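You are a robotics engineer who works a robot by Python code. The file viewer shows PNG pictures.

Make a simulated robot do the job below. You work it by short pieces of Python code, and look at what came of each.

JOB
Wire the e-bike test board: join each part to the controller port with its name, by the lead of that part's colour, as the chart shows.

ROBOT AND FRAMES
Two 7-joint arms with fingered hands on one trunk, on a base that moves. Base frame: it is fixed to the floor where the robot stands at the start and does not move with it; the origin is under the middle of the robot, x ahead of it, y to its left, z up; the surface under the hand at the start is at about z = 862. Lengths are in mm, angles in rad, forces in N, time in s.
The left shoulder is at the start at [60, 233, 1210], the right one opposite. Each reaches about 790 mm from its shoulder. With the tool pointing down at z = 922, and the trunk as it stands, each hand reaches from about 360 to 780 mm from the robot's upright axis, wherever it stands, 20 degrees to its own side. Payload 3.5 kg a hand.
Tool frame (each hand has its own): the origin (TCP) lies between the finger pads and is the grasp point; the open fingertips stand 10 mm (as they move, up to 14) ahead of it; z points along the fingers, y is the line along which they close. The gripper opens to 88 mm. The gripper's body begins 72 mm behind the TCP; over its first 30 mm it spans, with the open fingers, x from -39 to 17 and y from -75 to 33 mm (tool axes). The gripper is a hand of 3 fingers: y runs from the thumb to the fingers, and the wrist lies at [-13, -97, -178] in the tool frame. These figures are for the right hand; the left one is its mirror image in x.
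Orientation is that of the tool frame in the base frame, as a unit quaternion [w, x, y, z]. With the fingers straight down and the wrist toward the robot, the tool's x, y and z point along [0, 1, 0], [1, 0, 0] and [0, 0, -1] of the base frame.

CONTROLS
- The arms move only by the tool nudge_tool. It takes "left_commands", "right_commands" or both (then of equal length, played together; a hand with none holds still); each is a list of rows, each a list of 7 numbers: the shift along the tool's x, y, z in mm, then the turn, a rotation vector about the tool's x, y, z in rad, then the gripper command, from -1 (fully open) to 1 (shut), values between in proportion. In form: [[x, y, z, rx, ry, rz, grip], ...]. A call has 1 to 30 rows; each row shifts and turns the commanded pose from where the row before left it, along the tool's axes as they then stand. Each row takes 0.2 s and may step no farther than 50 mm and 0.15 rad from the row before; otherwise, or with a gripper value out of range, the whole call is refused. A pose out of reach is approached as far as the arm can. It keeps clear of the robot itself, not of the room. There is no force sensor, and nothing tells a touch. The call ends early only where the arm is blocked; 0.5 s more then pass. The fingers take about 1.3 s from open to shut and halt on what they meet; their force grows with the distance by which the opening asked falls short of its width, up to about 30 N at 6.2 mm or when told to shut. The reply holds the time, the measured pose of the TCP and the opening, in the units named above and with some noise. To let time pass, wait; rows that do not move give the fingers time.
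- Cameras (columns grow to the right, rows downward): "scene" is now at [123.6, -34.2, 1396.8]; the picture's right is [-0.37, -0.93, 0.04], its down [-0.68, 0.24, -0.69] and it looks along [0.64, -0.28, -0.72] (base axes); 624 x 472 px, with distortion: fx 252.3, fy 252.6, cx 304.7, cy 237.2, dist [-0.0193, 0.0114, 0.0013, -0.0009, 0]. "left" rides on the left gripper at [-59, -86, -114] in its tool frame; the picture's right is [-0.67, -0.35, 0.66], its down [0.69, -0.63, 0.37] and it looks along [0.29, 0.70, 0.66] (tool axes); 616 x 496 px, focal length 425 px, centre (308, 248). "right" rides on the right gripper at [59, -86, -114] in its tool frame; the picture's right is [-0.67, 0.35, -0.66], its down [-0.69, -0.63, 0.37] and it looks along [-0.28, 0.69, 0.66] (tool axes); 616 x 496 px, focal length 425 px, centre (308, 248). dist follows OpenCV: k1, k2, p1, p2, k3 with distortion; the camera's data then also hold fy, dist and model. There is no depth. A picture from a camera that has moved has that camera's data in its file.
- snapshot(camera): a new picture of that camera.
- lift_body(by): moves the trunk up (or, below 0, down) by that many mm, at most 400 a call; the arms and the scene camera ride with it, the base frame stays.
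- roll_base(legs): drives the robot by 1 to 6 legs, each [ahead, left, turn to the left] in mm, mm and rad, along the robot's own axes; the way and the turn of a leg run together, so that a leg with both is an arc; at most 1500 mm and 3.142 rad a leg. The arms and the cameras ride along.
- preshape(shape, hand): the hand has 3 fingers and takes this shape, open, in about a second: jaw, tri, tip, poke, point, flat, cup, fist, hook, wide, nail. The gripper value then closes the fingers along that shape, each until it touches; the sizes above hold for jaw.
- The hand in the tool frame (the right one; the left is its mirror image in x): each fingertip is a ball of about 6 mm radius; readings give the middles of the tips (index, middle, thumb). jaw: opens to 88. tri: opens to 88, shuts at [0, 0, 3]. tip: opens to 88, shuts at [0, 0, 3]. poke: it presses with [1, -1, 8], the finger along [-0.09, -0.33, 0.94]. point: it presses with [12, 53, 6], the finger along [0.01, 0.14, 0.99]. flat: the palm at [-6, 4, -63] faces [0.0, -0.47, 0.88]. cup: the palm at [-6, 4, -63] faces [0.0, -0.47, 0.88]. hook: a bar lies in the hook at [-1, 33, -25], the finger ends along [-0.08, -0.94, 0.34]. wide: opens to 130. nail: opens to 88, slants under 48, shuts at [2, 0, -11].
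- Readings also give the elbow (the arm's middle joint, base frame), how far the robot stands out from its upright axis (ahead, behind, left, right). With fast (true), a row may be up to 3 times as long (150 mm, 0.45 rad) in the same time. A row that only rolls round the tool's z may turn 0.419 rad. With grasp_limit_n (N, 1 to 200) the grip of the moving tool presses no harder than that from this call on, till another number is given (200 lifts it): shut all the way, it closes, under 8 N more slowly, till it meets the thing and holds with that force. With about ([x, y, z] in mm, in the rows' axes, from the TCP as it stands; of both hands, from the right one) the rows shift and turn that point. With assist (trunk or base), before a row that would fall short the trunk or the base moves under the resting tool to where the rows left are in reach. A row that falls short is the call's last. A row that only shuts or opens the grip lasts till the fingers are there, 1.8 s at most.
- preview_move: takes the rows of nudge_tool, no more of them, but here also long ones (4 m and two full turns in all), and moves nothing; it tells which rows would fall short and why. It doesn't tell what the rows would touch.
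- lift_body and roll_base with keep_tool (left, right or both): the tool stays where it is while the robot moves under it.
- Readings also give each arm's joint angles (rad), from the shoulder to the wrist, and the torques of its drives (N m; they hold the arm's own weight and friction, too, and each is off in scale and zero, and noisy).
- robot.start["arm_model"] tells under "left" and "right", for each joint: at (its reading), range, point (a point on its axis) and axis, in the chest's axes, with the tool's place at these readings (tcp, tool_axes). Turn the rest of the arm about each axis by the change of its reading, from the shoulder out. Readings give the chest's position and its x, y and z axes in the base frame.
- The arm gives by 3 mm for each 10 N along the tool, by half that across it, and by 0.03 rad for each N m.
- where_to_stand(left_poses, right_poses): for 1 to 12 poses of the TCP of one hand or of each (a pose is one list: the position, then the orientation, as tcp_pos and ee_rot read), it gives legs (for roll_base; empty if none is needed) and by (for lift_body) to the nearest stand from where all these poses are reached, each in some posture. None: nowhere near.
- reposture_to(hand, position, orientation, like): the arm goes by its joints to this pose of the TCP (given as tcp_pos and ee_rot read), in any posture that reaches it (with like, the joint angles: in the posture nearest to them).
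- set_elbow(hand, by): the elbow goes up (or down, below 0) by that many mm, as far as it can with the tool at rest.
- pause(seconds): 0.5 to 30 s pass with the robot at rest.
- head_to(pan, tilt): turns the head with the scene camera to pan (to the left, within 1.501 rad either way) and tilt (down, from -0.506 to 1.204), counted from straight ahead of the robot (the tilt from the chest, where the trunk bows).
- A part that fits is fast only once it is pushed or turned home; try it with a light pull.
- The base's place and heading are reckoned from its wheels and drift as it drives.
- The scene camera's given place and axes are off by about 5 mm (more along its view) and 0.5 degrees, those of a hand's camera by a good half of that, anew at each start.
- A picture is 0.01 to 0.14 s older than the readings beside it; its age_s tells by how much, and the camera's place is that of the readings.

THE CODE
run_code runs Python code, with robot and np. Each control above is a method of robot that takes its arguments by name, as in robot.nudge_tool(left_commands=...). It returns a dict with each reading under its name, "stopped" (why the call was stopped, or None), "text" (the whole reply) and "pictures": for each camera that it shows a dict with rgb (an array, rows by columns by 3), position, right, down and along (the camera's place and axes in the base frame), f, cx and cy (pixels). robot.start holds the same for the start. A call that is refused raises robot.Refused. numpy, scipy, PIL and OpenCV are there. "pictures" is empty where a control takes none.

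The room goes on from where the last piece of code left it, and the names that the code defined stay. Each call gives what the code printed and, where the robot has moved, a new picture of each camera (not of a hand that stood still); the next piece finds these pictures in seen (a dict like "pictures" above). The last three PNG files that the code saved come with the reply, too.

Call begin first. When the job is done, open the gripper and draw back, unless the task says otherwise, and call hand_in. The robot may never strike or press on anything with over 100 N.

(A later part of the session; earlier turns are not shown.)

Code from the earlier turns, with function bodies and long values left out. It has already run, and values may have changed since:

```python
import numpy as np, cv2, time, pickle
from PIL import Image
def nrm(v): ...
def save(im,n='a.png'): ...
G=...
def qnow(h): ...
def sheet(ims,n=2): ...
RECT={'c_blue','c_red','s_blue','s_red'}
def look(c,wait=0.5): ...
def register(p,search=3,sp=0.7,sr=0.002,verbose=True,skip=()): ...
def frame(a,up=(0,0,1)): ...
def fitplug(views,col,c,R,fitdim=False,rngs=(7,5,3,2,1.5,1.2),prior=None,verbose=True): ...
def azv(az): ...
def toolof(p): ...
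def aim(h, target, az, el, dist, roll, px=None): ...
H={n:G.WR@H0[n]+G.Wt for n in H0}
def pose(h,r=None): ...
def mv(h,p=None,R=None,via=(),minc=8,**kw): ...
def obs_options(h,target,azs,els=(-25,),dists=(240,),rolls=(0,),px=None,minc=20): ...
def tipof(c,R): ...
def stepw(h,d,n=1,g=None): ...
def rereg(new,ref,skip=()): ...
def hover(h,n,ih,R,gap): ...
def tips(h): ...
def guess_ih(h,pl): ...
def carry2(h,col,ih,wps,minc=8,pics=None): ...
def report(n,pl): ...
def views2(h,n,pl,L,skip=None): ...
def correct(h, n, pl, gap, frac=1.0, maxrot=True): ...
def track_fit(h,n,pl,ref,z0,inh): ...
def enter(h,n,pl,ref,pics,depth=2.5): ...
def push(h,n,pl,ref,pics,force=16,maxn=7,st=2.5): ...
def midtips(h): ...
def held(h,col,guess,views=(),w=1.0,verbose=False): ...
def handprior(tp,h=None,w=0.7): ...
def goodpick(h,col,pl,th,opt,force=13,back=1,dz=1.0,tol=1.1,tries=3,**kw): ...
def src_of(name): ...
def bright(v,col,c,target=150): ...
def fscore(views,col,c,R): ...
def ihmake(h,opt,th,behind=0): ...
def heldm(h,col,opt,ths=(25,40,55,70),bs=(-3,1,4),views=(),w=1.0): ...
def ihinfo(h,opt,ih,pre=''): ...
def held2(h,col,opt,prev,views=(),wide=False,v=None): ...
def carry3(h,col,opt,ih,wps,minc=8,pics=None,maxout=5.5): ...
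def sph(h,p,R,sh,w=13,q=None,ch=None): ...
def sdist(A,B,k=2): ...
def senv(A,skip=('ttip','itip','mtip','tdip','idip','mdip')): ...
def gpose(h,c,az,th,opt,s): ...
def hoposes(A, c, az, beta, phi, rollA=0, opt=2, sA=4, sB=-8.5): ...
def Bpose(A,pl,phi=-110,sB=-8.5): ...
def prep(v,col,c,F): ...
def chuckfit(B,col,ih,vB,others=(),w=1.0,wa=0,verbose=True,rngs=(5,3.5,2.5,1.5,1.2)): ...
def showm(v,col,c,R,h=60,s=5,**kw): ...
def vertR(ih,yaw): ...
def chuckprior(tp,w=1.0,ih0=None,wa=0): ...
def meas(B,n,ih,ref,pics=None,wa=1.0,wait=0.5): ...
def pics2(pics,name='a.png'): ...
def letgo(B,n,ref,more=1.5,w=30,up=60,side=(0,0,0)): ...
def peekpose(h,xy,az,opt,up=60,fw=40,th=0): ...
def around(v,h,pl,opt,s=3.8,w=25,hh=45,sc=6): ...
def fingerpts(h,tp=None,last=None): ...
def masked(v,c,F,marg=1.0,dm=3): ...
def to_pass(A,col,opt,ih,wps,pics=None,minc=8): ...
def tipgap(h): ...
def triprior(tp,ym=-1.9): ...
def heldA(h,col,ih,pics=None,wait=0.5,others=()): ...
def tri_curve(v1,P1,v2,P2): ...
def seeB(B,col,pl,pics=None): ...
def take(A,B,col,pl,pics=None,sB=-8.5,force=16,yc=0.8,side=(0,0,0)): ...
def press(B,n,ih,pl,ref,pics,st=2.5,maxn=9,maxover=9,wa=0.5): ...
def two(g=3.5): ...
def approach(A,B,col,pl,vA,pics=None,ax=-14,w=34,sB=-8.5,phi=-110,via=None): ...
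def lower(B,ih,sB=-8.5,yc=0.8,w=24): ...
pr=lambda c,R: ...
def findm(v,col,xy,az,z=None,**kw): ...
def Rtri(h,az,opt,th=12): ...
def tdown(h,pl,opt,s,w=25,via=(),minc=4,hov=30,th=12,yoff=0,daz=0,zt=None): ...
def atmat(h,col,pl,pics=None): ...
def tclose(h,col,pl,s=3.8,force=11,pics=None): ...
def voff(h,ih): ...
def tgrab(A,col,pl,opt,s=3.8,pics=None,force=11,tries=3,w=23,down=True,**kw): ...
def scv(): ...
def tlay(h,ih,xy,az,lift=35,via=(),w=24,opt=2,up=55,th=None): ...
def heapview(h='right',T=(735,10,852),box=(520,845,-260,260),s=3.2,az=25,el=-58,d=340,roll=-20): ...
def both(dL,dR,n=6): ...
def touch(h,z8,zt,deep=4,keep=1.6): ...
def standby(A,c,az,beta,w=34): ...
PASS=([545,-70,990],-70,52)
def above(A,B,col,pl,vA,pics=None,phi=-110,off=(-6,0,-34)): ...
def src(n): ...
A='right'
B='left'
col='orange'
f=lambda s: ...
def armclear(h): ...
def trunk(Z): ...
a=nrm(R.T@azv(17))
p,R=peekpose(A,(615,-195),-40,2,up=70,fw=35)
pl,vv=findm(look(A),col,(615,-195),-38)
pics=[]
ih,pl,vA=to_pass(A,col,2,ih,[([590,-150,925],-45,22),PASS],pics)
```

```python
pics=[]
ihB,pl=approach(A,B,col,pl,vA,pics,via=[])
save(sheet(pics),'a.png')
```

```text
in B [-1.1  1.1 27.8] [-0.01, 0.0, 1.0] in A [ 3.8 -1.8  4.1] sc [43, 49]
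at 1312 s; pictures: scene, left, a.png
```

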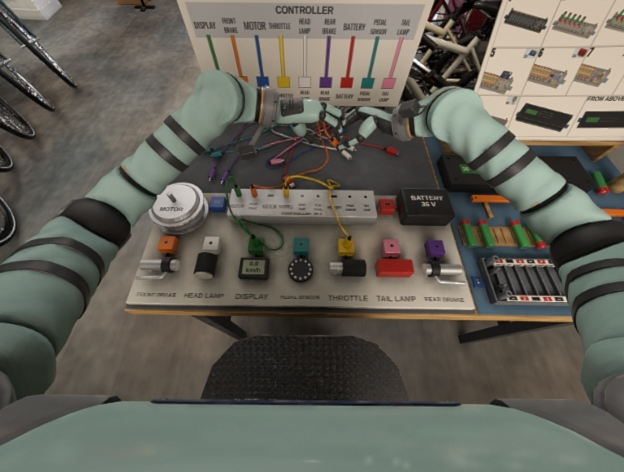

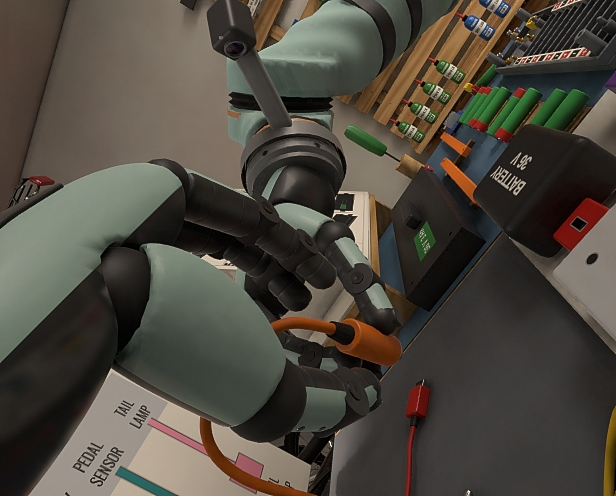

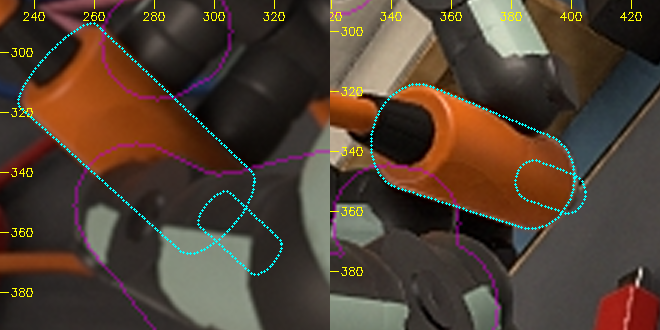

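```python
pics=[]
lower(B,ihB,w=25)
ihB,pl=take(A,B,col,pl,pics,force=15)
save(sheet(pics,3),'a.png')
```

```text
seen in B [-0.3  0.6 12.9] [0.03, -0.0, 1.0] sc 36
   seen in B [-0.8 -0.2 11.8] [0.04, -0.01, 1.0] sc 46
width 4.7 [[-5.6, 5.7, 3.0], [8.4, 5.8, 3.5], [-0.3, -11.1, 2.3]]
orange c [544.8  -68.07 988.3 ] axis [0.108, -0.437, -0.893] az -76.1 n [(36, 142), (29, 129)] mad 0.29 
   in B [-0.55 -0.9  10.72] [-0.114, -0.155, 0.981] w 4.0
w 4.0 i [-7.8  4.9  2.5] m [9.1 4.7 3.4] t [  0.  -10.1   2.7]
at 1323 s; pictures: scene, right, left, a.png
```

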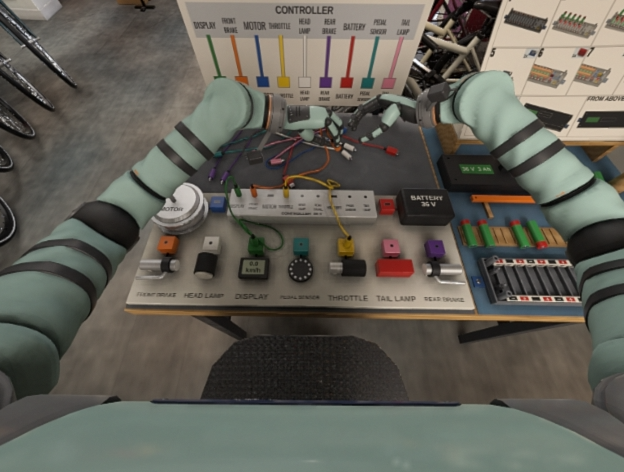

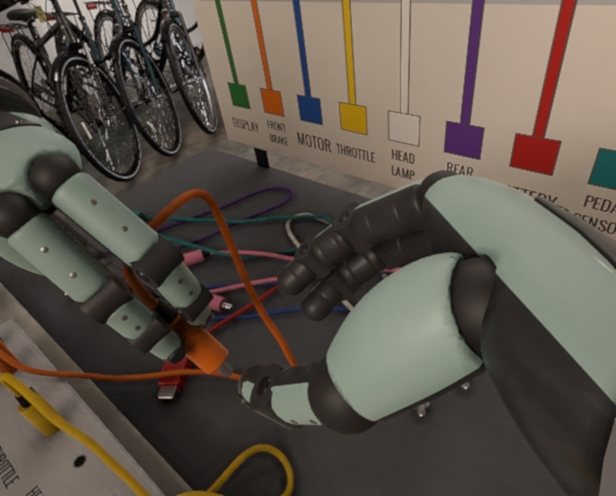

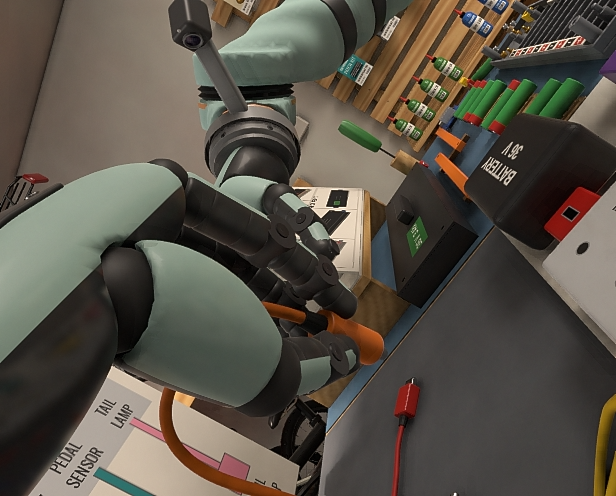

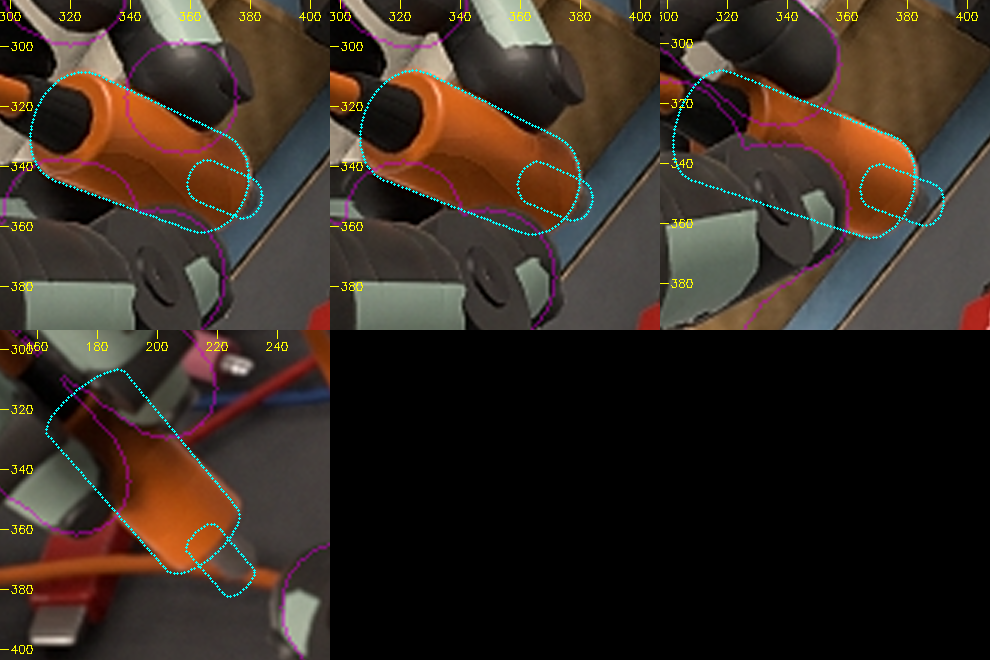

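```python
pics=[]
n='s_orange'
pA,RA=pose(A); mv(A,pA+[0,-50,30],RA,quiet=True)
R=vertR(ihB,-50)
mv(B,[575,120,1010],R,step=15,astep=0.08,quiet=True); print(tipgap(B))
mv(B,[545,310,1010],R,step=15,astep=0.08,quiet=True); print(tipgap(B)); s1=scv()
mv(B,hover(B,n,ihB,R,70),R,via=[([450,330,1000],R)],step=15,astep=0.08); print(tipgap(B))
vB=register(look(B),verbose=False)
ih2,pl2,V=chuckfit(B,col,ihB,vB,wa=0.3)
save(sheet([showm(V[0],col,*pl2,h=60,s=4),s1]),'a.png')
```

```text
(np.float64(15.149999999999999), np.float64(-2.4250000000000003))
(np.float64(14.45), np.float64(-3.9749999999999996))
left at [361.5  284.61 987.9 ] err [-0.31 -1.05  0.98] ang 0.004 w 1.5
   q [ 0.35  2.16 -0.59  2.4   2.48 -0.19 -0.85] clr (61.9, 'itip', 'axle')
(np.float64(13.5), np.float64(-3.5500000000000007))
orange c [362.86 284.55 975.79] axis [0.013, 0.006, -1.0] az 25.1 n [(2, 142)] mad 0.03 
   in B [-0.88  0.2  10.97] [-0.097, -0.152, 0.984] w 1.2
at 1336 s; pictures: scene, right, left, a.png
```

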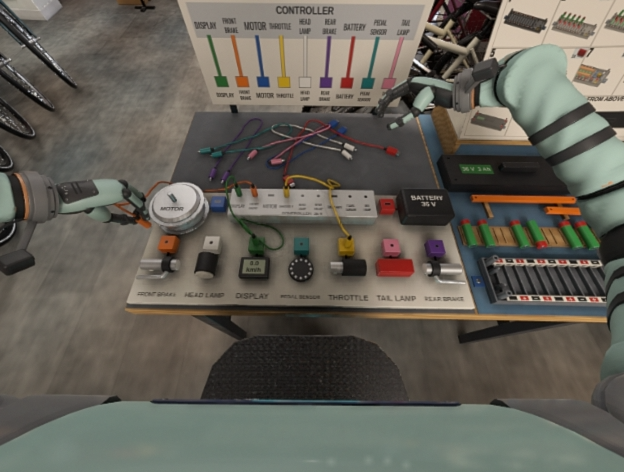

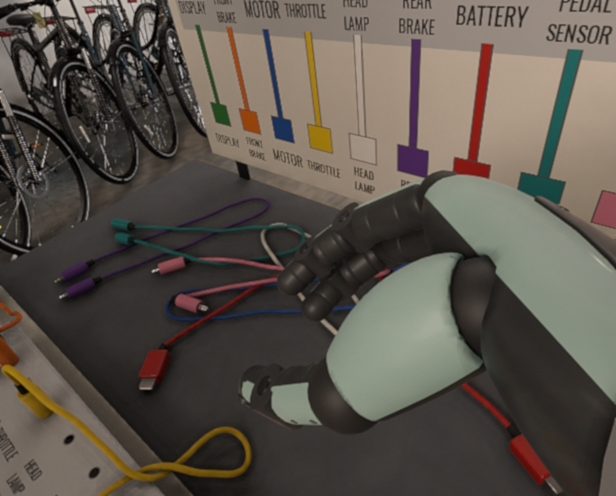

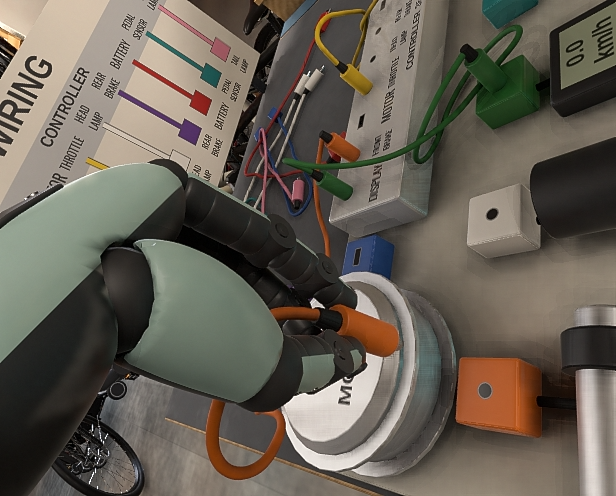

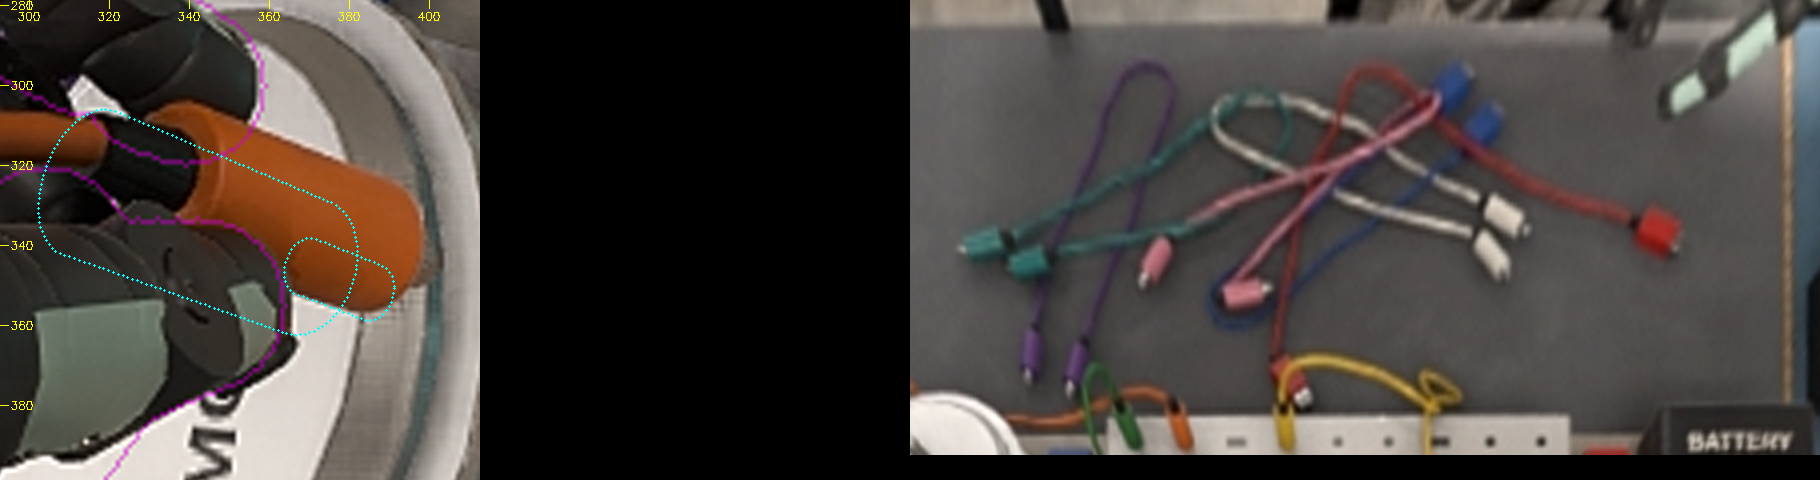

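```python
print(tips(B)); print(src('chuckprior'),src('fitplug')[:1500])
tb=toolof(vB); F=[fingerpts(B,tb)]; best=[]
for c in([-4,0,15],[-5,-1,13],[-3,1,17],[-2,2,17]):
    c0=tb[0]+tb[1]@np.array(c,float); R0=tb[1]@frame(nrm([-0.2,-0.15,1]),(1,0,0)); v=prep(vB,col,c0,F)
    pr=lambda cc,RR,c0=c0,R0=R0:np.r_[(cc-c0)*0.1,(RR[:,2]-R0[:,2])*3,(RR[:,0]-R0[:,0])*3]
    q=fitplug([v],col,c0,R0,prior=pr,verbose=False,rngs=(8,5,3,2,1.5)); s=fscore([v],col,*q); best.append((s,q,v))
    print(s,(tb[1].T@(q[0]-tb[0])).round(1),(tb[1].T@q[1][:,2]).round(2))
best.sort(key=lambda x:-x[0]); save(showm(best[0][2],col,*best[0][1],h=60,s=5),'a.png')
```

```text
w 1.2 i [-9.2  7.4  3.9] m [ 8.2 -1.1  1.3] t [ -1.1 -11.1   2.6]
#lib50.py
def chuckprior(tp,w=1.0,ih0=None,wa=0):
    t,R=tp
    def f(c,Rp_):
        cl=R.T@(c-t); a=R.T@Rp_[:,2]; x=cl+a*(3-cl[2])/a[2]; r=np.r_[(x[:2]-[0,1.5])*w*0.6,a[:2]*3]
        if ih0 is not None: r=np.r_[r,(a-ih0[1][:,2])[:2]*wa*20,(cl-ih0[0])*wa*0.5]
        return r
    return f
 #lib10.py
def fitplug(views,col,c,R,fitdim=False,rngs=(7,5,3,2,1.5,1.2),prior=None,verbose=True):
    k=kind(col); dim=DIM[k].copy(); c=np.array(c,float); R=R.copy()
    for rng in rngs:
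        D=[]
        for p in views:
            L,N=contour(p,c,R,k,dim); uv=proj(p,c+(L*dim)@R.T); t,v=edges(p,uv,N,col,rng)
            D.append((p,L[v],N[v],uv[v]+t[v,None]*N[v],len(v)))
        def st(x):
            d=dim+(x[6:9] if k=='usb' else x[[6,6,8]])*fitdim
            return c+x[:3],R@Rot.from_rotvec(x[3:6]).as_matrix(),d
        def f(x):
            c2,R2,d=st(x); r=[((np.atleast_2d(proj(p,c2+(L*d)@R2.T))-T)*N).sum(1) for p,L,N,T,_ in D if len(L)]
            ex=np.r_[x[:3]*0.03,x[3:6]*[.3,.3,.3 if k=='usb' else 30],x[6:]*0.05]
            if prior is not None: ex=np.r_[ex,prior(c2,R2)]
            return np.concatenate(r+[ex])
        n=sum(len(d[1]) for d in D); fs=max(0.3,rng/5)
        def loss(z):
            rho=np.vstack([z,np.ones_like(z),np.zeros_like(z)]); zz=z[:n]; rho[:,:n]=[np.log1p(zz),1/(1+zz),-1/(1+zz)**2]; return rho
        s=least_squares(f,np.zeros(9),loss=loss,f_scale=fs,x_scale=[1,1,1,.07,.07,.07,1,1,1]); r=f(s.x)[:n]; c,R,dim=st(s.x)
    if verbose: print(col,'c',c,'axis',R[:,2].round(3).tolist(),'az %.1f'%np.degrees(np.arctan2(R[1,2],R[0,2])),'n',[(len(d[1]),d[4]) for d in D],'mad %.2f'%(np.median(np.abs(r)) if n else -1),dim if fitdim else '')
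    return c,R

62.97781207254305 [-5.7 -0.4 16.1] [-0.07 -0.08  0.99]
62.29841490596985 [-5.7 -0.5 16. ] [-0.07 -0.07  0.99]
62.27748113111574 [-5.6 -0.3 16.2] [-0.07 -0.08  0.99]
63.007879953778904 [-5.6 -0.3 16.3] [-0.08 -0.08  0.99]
at 1336 s; pictures: a.png
```

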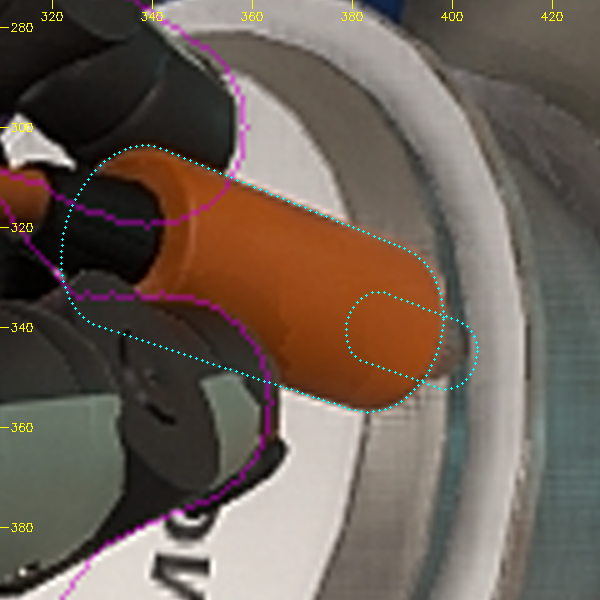

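```python
ihB=(np.array([-4.6,-0.3,16.5]),frame(nrm([-0.07,-0.08,1]),(1,0,0)))
code='''
def meas(B,n,ih,ref,pics=None,wa=1.0,wait=0.5,w=1.0,rngs=(4,2.5,1.5,1.2)):
    col=n[2:]; L=rereg(look(ref['cam'],wait),ref,[n]); vB=register(look(B,0),skip=[n],verbose=False)
    ih,pl,V=chuckfit(B,col,ih,vB,[L],w=w,wa=wa,verbose=False,rngs=rngs); e=tipof(*pl)-H[n]
    xd=(np.degrees(np.arctan2(pl[1][1,0],pl[1][0,0]))%180)-90
    print('tip-hole',e.round(1),'gap %.1f lean'%(pl[0][2]-14-H[n][2]),np.degrees(pl[1][:2,2]).round(1),('turn %.1f'%xd if n in RECT else ''),'ih',ih[0].round(1),'z %.1f w %.1f'%(pose(B)[0][2],G.last[B+'_grip_width']))
    if pics is not None: pics+=[showm(x,col,*pl,h=40,s=4,extra=[H[n]]) for x in V]
    G.ihB=ih; G.plB=pl; G.V=V
    return ih,pl,e
'''
open('lib69.py','w').write(code); exec(code)
o=obs_options(A,H[n]+[0,0,8],[85,95,105],[-30,-38],[240,270],[-40,-20],px=(146,200),minc=15)
for c in sorted(o,key=lambda c:c[0])[:25]: print(round(c[0],2),c[1:5],c[5].round(),c[7])
print(tips(B))
```

```text
0.0 (85, -38, 240, -40) [422. 201. 949.] (38.9, 'mtip', 'motor')
0.0 (85, -38, 240, -20) [415. 187. 931.] (30.6, 'ttip', 'ctrl')
0.0 (85, -38, 270, -40) [420. 177. 967.] (60.1, 'ttip', 'ctrl')
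0.0 (85, -38, 270, -20) [413. 164. 950.] (45.7, 'mtip', 'ctrl')
0.0 (95, -38, 270, -20) [434. 174. 950.] (42.7, 'ttip', 'ctrl')
0.02 (95, -38, 270, -40) [438. 189. 967.] (50.3, 'ttip', 'rel_c_green')
0.12 (95, -38, 240, -20) [431. 198. 931.] (23.0, 'mtip', 'motor')
0.22 (95, -38, 240, -40) [436. 212. 949.] (34.3, 'mtip', 'motor')
0.22 (95, -30, 270, -40) [438. 179. 952.] (37.1, 'tdip', 'rel_c_green')
0.3 (85, -30, 240, -40) [421. 193. 937.] (33.3, 'ttip', 'ctrl')
0.31 (105, -38, 270, -20) [452. 188. 950.] (30.3, 'tdip', 'rel_c_green')
0.31 (85, -30, 270, -40) [419. 168. 952.] (43.8, 'ttip', 'ctrl')
0.35 (95, -30, 240, -40) [436. 205. 937.] (26.4, 'mtip', 'motor')
0.35 (105, -30, 270, -40) [456. 194. 952.] (27.8, 'tdip', 'rel_c_green')
0.38 (95, -30, 270, -20) [434. 167. 933.] (24.5, 'ttip', 'ctrl')
0.39 (105, -38, 270, -40) [453. 203. 967.] (48.3, 'tdip', 'rel_c_green')
0.52 (95, -30, 240, -20) [432. 193. 918.] (18.0, 'ttip', 'ctrl')
0.52 (85, -30, 270, -20) [413. 157. 933.] (29.8, 'mtip', 'ctrl')
0.52 (85, -30, 240, -20) [415. 183. 918.] (18.3, 'ttip', 'ctrl')
0.64 (105, -30, 240, -40) [449. 219. 937.] (23.1, 'ttip', 'motor')
0.72 (105, -38, 240, -40) [447. 226. 949.] (31.0, 'ttip', 'motor')
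w 1.2 i [-9.2  7.4  3.9] m [ 8.2 -1.1  1.3] t [ -1.1 -11.1   2.6]
at 1336 s; pictures: none, as the robot has not moved
```

```python
pics=[]
R=vertR(ihB,-50); mv(B,hover(B,n,ihB,R,18),R,step=15,astep=0.06,minc=2,quiet=True)
p,R=aim(A,H[n]+[0,0,8],92,-36,265,-40,(146,200)); mv(A,p,R,via=[(p+[20,-50,55],R)],minc=15,quiet=True,step=45,astep=0.14); ref=register(look(A))
ihB,pl,e=meas(B,n,ihB,ref,pics,wa=0.1,w=0.1,wait=0,rngs=(7,4,2.5,1.5,1.2)); print(tips(B))
pics2(pics)
```

```text
right reg 2 rms 0.04 d [-0.58 -0.78  0.26] [-0.05 -0.79  0.67]
tip-hole [-3.3  3.8 19.9] gap 28.4 lean [2.6 0. ]  ih [-6.1 -2.8 13.1] z 940.3 w 1.1
w 1.1 i [-7.9  7.1  3.8] m [ 8.2 -1.1  1.3] t [ -0.6 -10.9   2.9]
at 1341 s; pictures: scene, right, left, a.png
```

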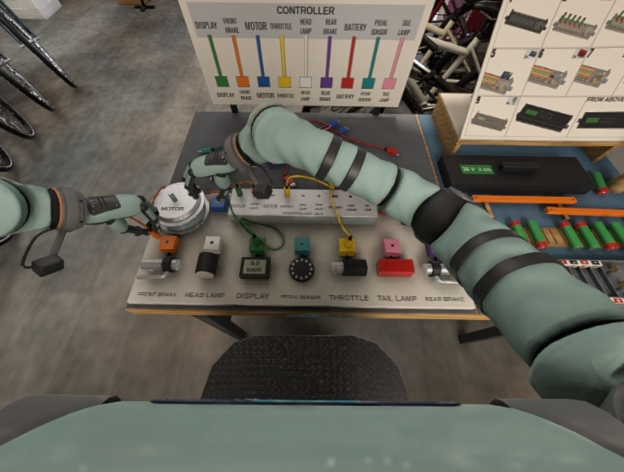

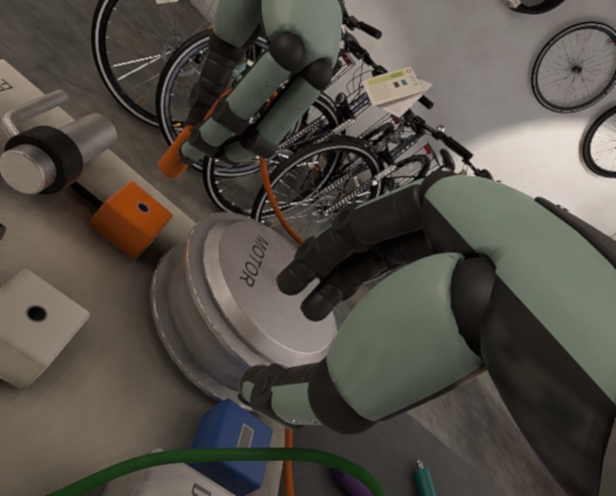

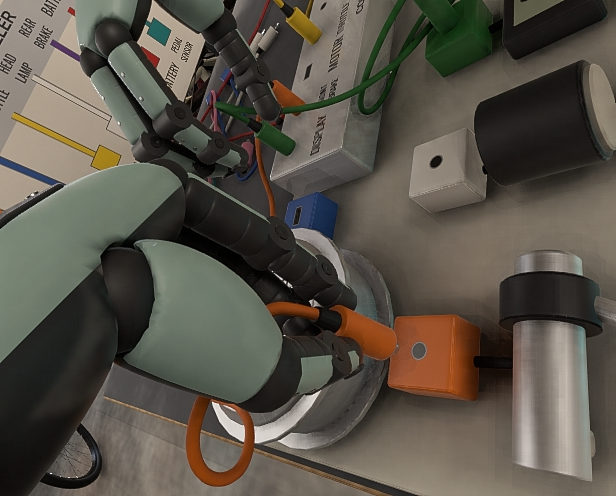

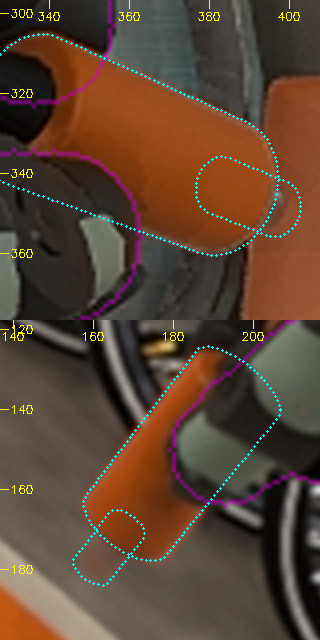

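```python
pics=[]
correct(B,n,pl,8,frac=0.5)
ihB,pl,e=meas(B,n,ihB,ref,pics,wa=2,w=0.05,wait=0.5)
stepw(B,[-e[0],-e[1],2.2-e[2]],2)
ihB,pl,e=meas(B,n,ihB,ref,pics,wa=2,w=0.05); print(tips(B))
pics2(pics)
```

```text
tip-hole [0.9 0.7 7.1] gap 15.5 lean [1.8 1.4]  ih [-5.9 -2.6 13.1] z 926.9 w 1.1
tip-hole [ 0.6 -0.9  1.7] gap 10.2 lean [1.7 1.6]  ih [-6.1 -2.5 13.1] z 921.6 w 1.8
w 1.8 i [-7.9  7.1  3.8] m [ 8.2 -1.1  1.3] t [  0.5 -10.8   2.2]
at 1344 s; pictures: scene, left, a.png
```

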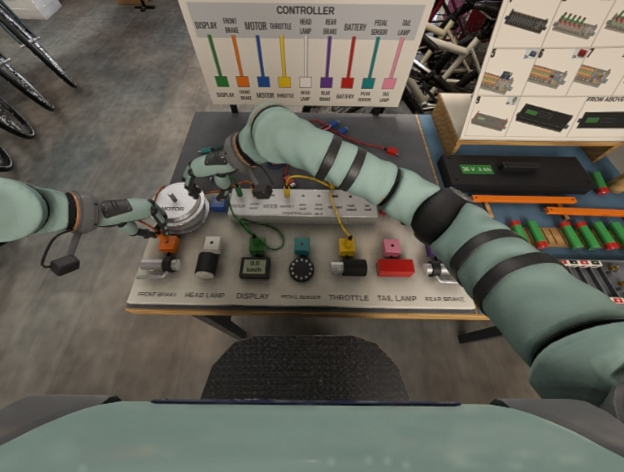

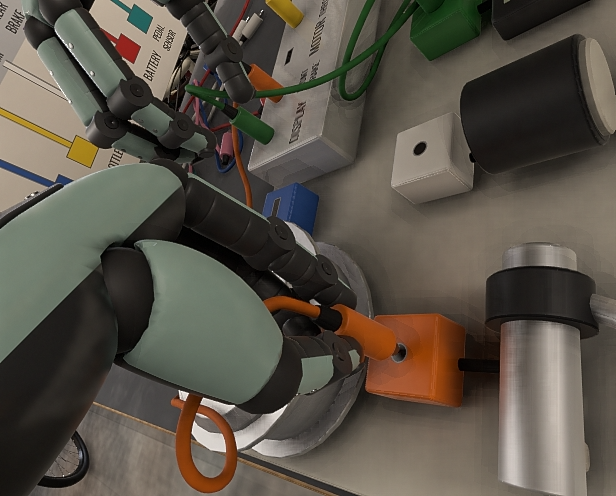

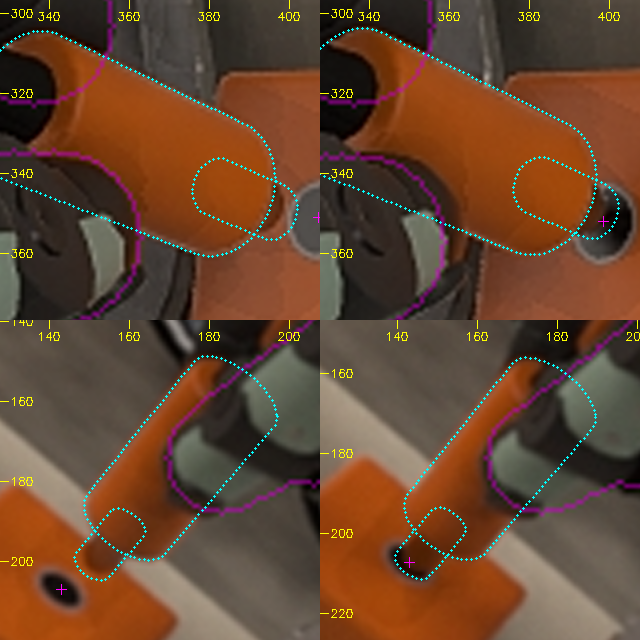

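```python
pics=[]
z0=pose(B)[0][2]
stepw(B,[-0.5,0.7,-2.5],2); ihB,pl,e=meas(B,n,ihB,ref,pics,wa=1.5,w=0.05)
for k in range(2):
    stepw(B,[0,0,-2.2],2); ihB,pl,e=meas(B,n,ihB,ref,pics,wa=1.0,w=0.05); print(tips(B))
    if pl[1][2,2]>-0.99: break
pics2(pics)
```

```text
tip-hole [-0.3 -0.6  0.4] gap 8.9 lean [2.7 2.2]  ih [-5.9 -2.4 13. ] z 919.4 w 1.8
tip-hole [-0.4 -0.2 -0.4] gap 8.0 lean [3.8 2.1]  ih [-5.8 -2.1 12.5] z 919.3 w 1.8
w 1.8 i [-7.9  7.1  3.8] m [ 8.2 -1.1  1.3] t [  0.5 -10.8   2.2]
tip-hole [-0.1 -0.1 -2.5] gap 6.0 lean [4.1 1.9]  ih [-5.4 -2.1 13. ] z 917.4 w 0.0
w 0.0 i [-8.8  6.2  4.7] m [ 6.8 -2.4  0.1] t [-0.1 -9.9  3.5]
at 1348 s; pictures: scene, left, a.png
```

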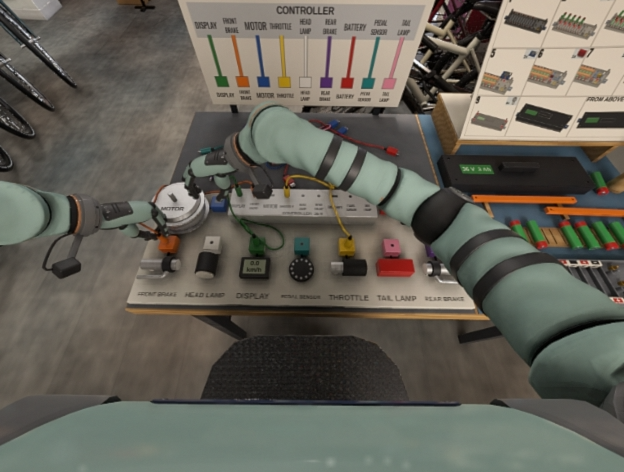

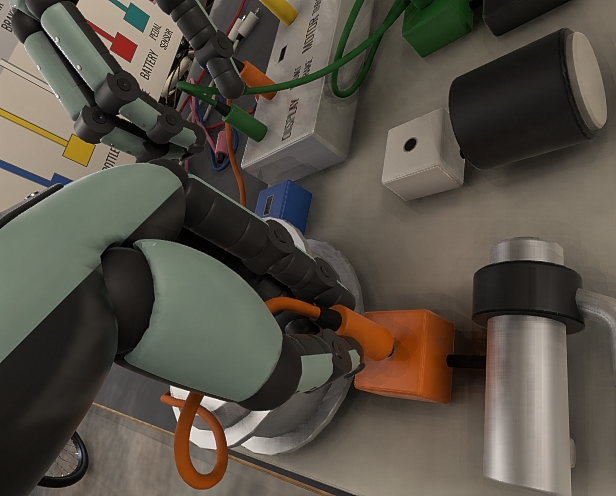

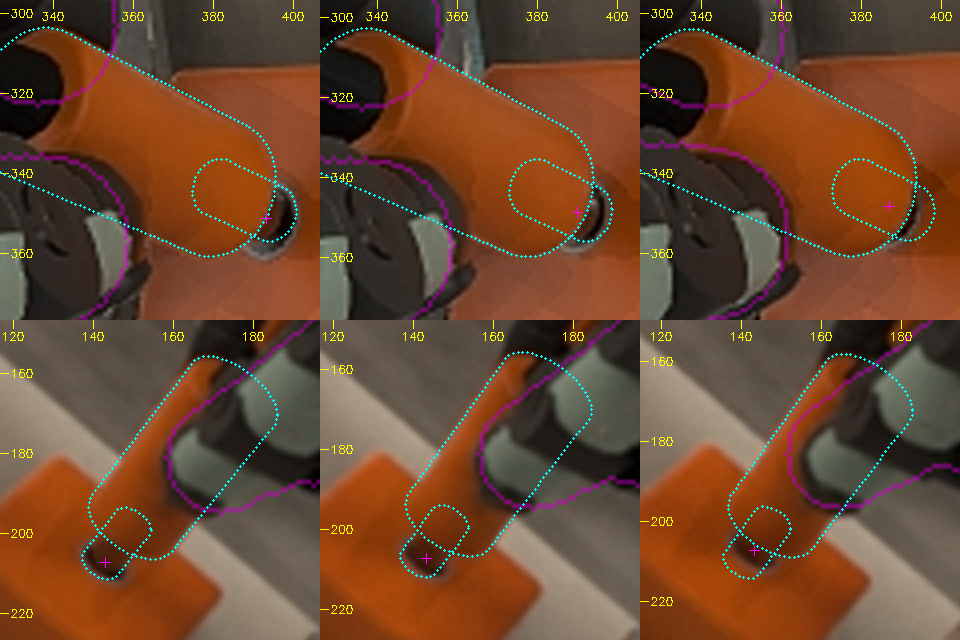

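```python
pics=[]
for k in range(2):
    stepw(B,[0.8,0.5,-2.0],2); ihB,pl,e=meas(B,n,ihB,ref,pics,wa=1.0,w=0.05,wait=0.5); print(tips(B))
    if pl[1][2,2]>-0.99 or e[2]<-4.2: break
pics2(pics)
```

```text
tip-hole [ 1.1 -0.9 -4.8] gap 3.7 lean [3.3 1.8]  ih [-5.7 -0.6 12.9] z 914.8 w 0.0
w 0.0 i [-6.6  9.2  5.8] m [ 8.  -3.7  0.3] t [-1.7 -9.2  2. ]
at 1350 s; pictures: scene, a.png
```

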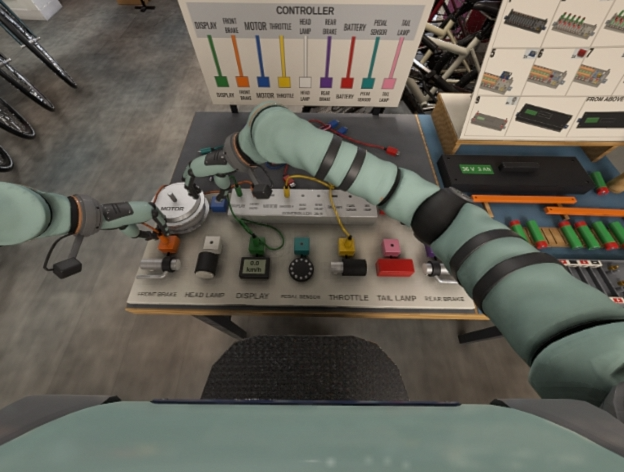

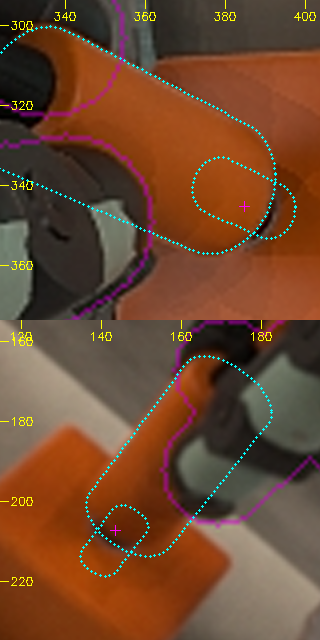

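```python
pics=[]
z0=pose(B)[0][2]; cmd=0
for k in range(5):
    stepw(B,[0,0,-2.0],2); cmd+=2; ihB,pl,e=meas(B,n,ihB,ref,pics,wa=1.0,w=0.05,wait=0.5); print(tips(B)); gap=pl[0][2]-14-H[n][2]
    G.over=cmd+1.5-(z0-pose(B)[0][2])
    if pl[1][2,2]>-0.988 or gap<0.4: break
print(G.over); pics2(pics)
```

```text
tip-hole [ 0.9 -0.7 -4.9] gap 3.6 lean [1.4 2. ]  ih [-5.5 -1.  12.1] z 914.5 w 0.0
w 0.0 i [-6.6  9.2  5.8] m [ 8.1 -4.9 -0.6] t [ 0.2 -9.1  2.4]
tip-hole [ 0.9 -0.9 -5.4] gap 3.1 lean [0.5 2.2]  ih [-5.4 -1.4 11.4] z 913.7 w 0.0
w 0.0 i [-5.8  8.3  5.2] m [ 8.1 -4.9 -0.6] t [ 0.2 -9.1  2.4]
tip-hole [ 0.8 -0.8 -7.6] gap 0.8 lean [1.5 2.2]  ih [-5.2 -1.5 11.2] z 910.5 w 0.0
w 0.0 i [-5.8  8.3  5.2] m [ 8.1 -4.9 -0.6] t [ 0.7 -9.7  2.9]
tip-hole [ 1.  -0.9 -8.8] gap -0.4 lean [1.6 2.2]  ih [-5.2 -1.6 10.9] z 908.5 w 0.0
w 0.0 i [-5.8  8.3  5.2] m [ 8.1 -4.9 -0.6] t [  1.  -10.3   2.2]
3.2000000000000455
at 1354 s; pictures: scene, left, a.png
```

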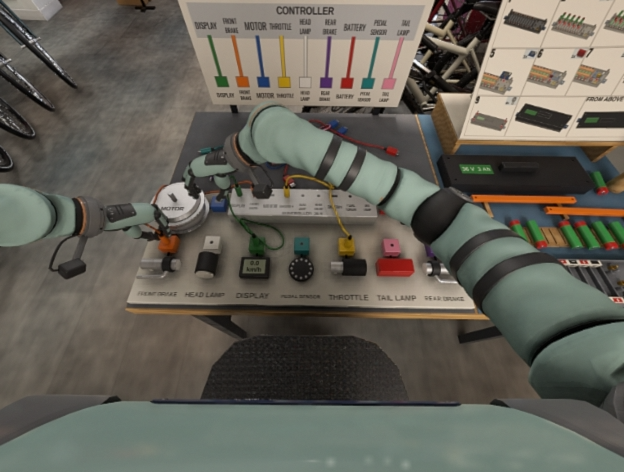

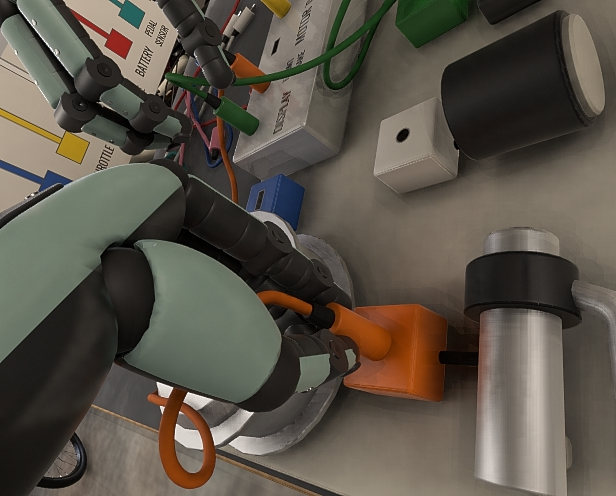

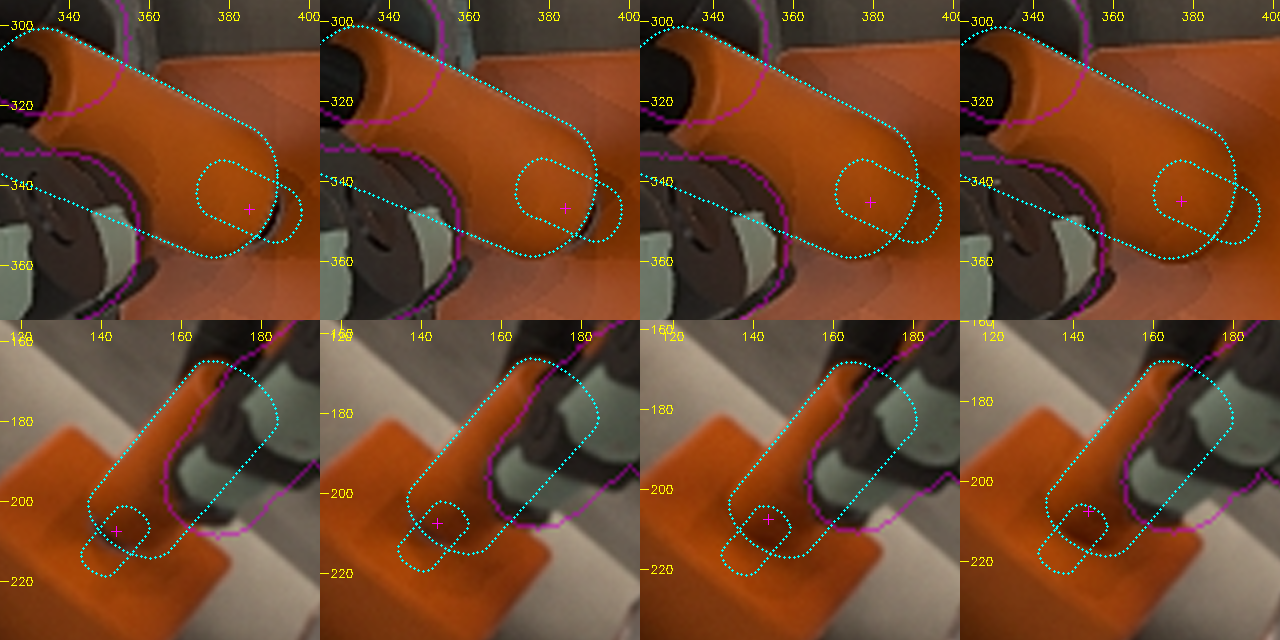

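```python
ims=letgo(B,n,ref,more=1.0,side=(-40,0,0),up=45)
save(sheet(ims,2),'a.png')
```

```text
orange c [362.7  285.49 896.18] axis [0.003, 0.002, -1.0] az 35.3 n [(38, 130), (33, 94)] mad 0.37 
s_orange seat gap -1.52
at 1362 s; pictures: scene, left, a.png
```

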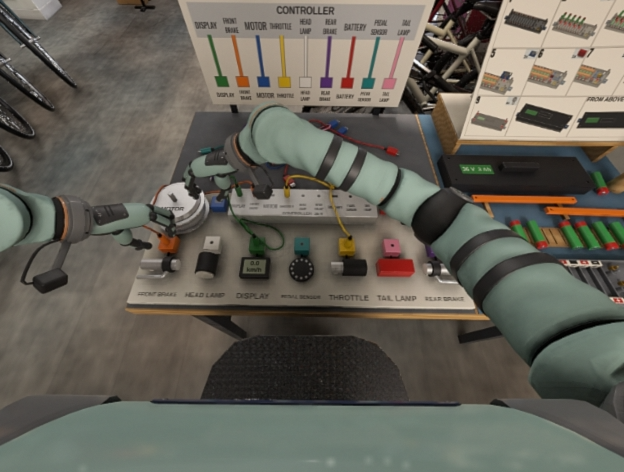

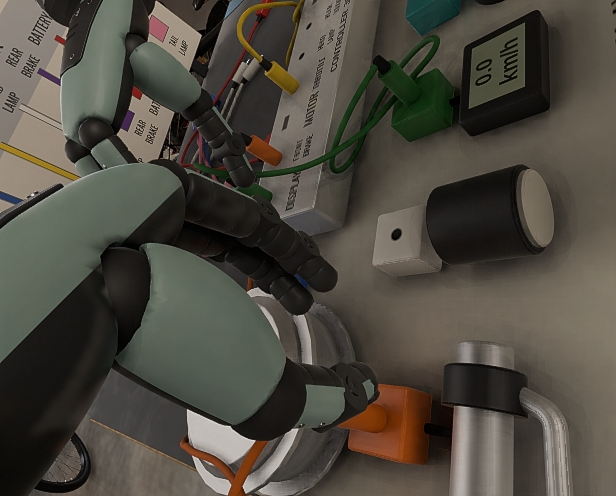

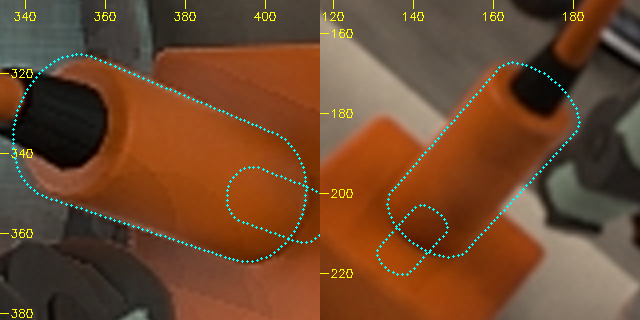

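```python
pB,RB=pose('left'); mv('left',pB+[0,10,90],RB,quiet=True)
pA,RA=pose('right'); mv('right',pA+[20,-40,70],RA,quiet=True)
vR=heapview('right',T=(735,10,852),box=(520,845,-280,300),s=2.8); im1=np.array(Image.open('a.png'))
save(im1,'b.png')
vL=heapview('left',T=(720,60,852),box=(520,845,-280,300),s=2.8)
```

```text
at 1373 s; pictures: scene, right, left, b.png, a.png
```

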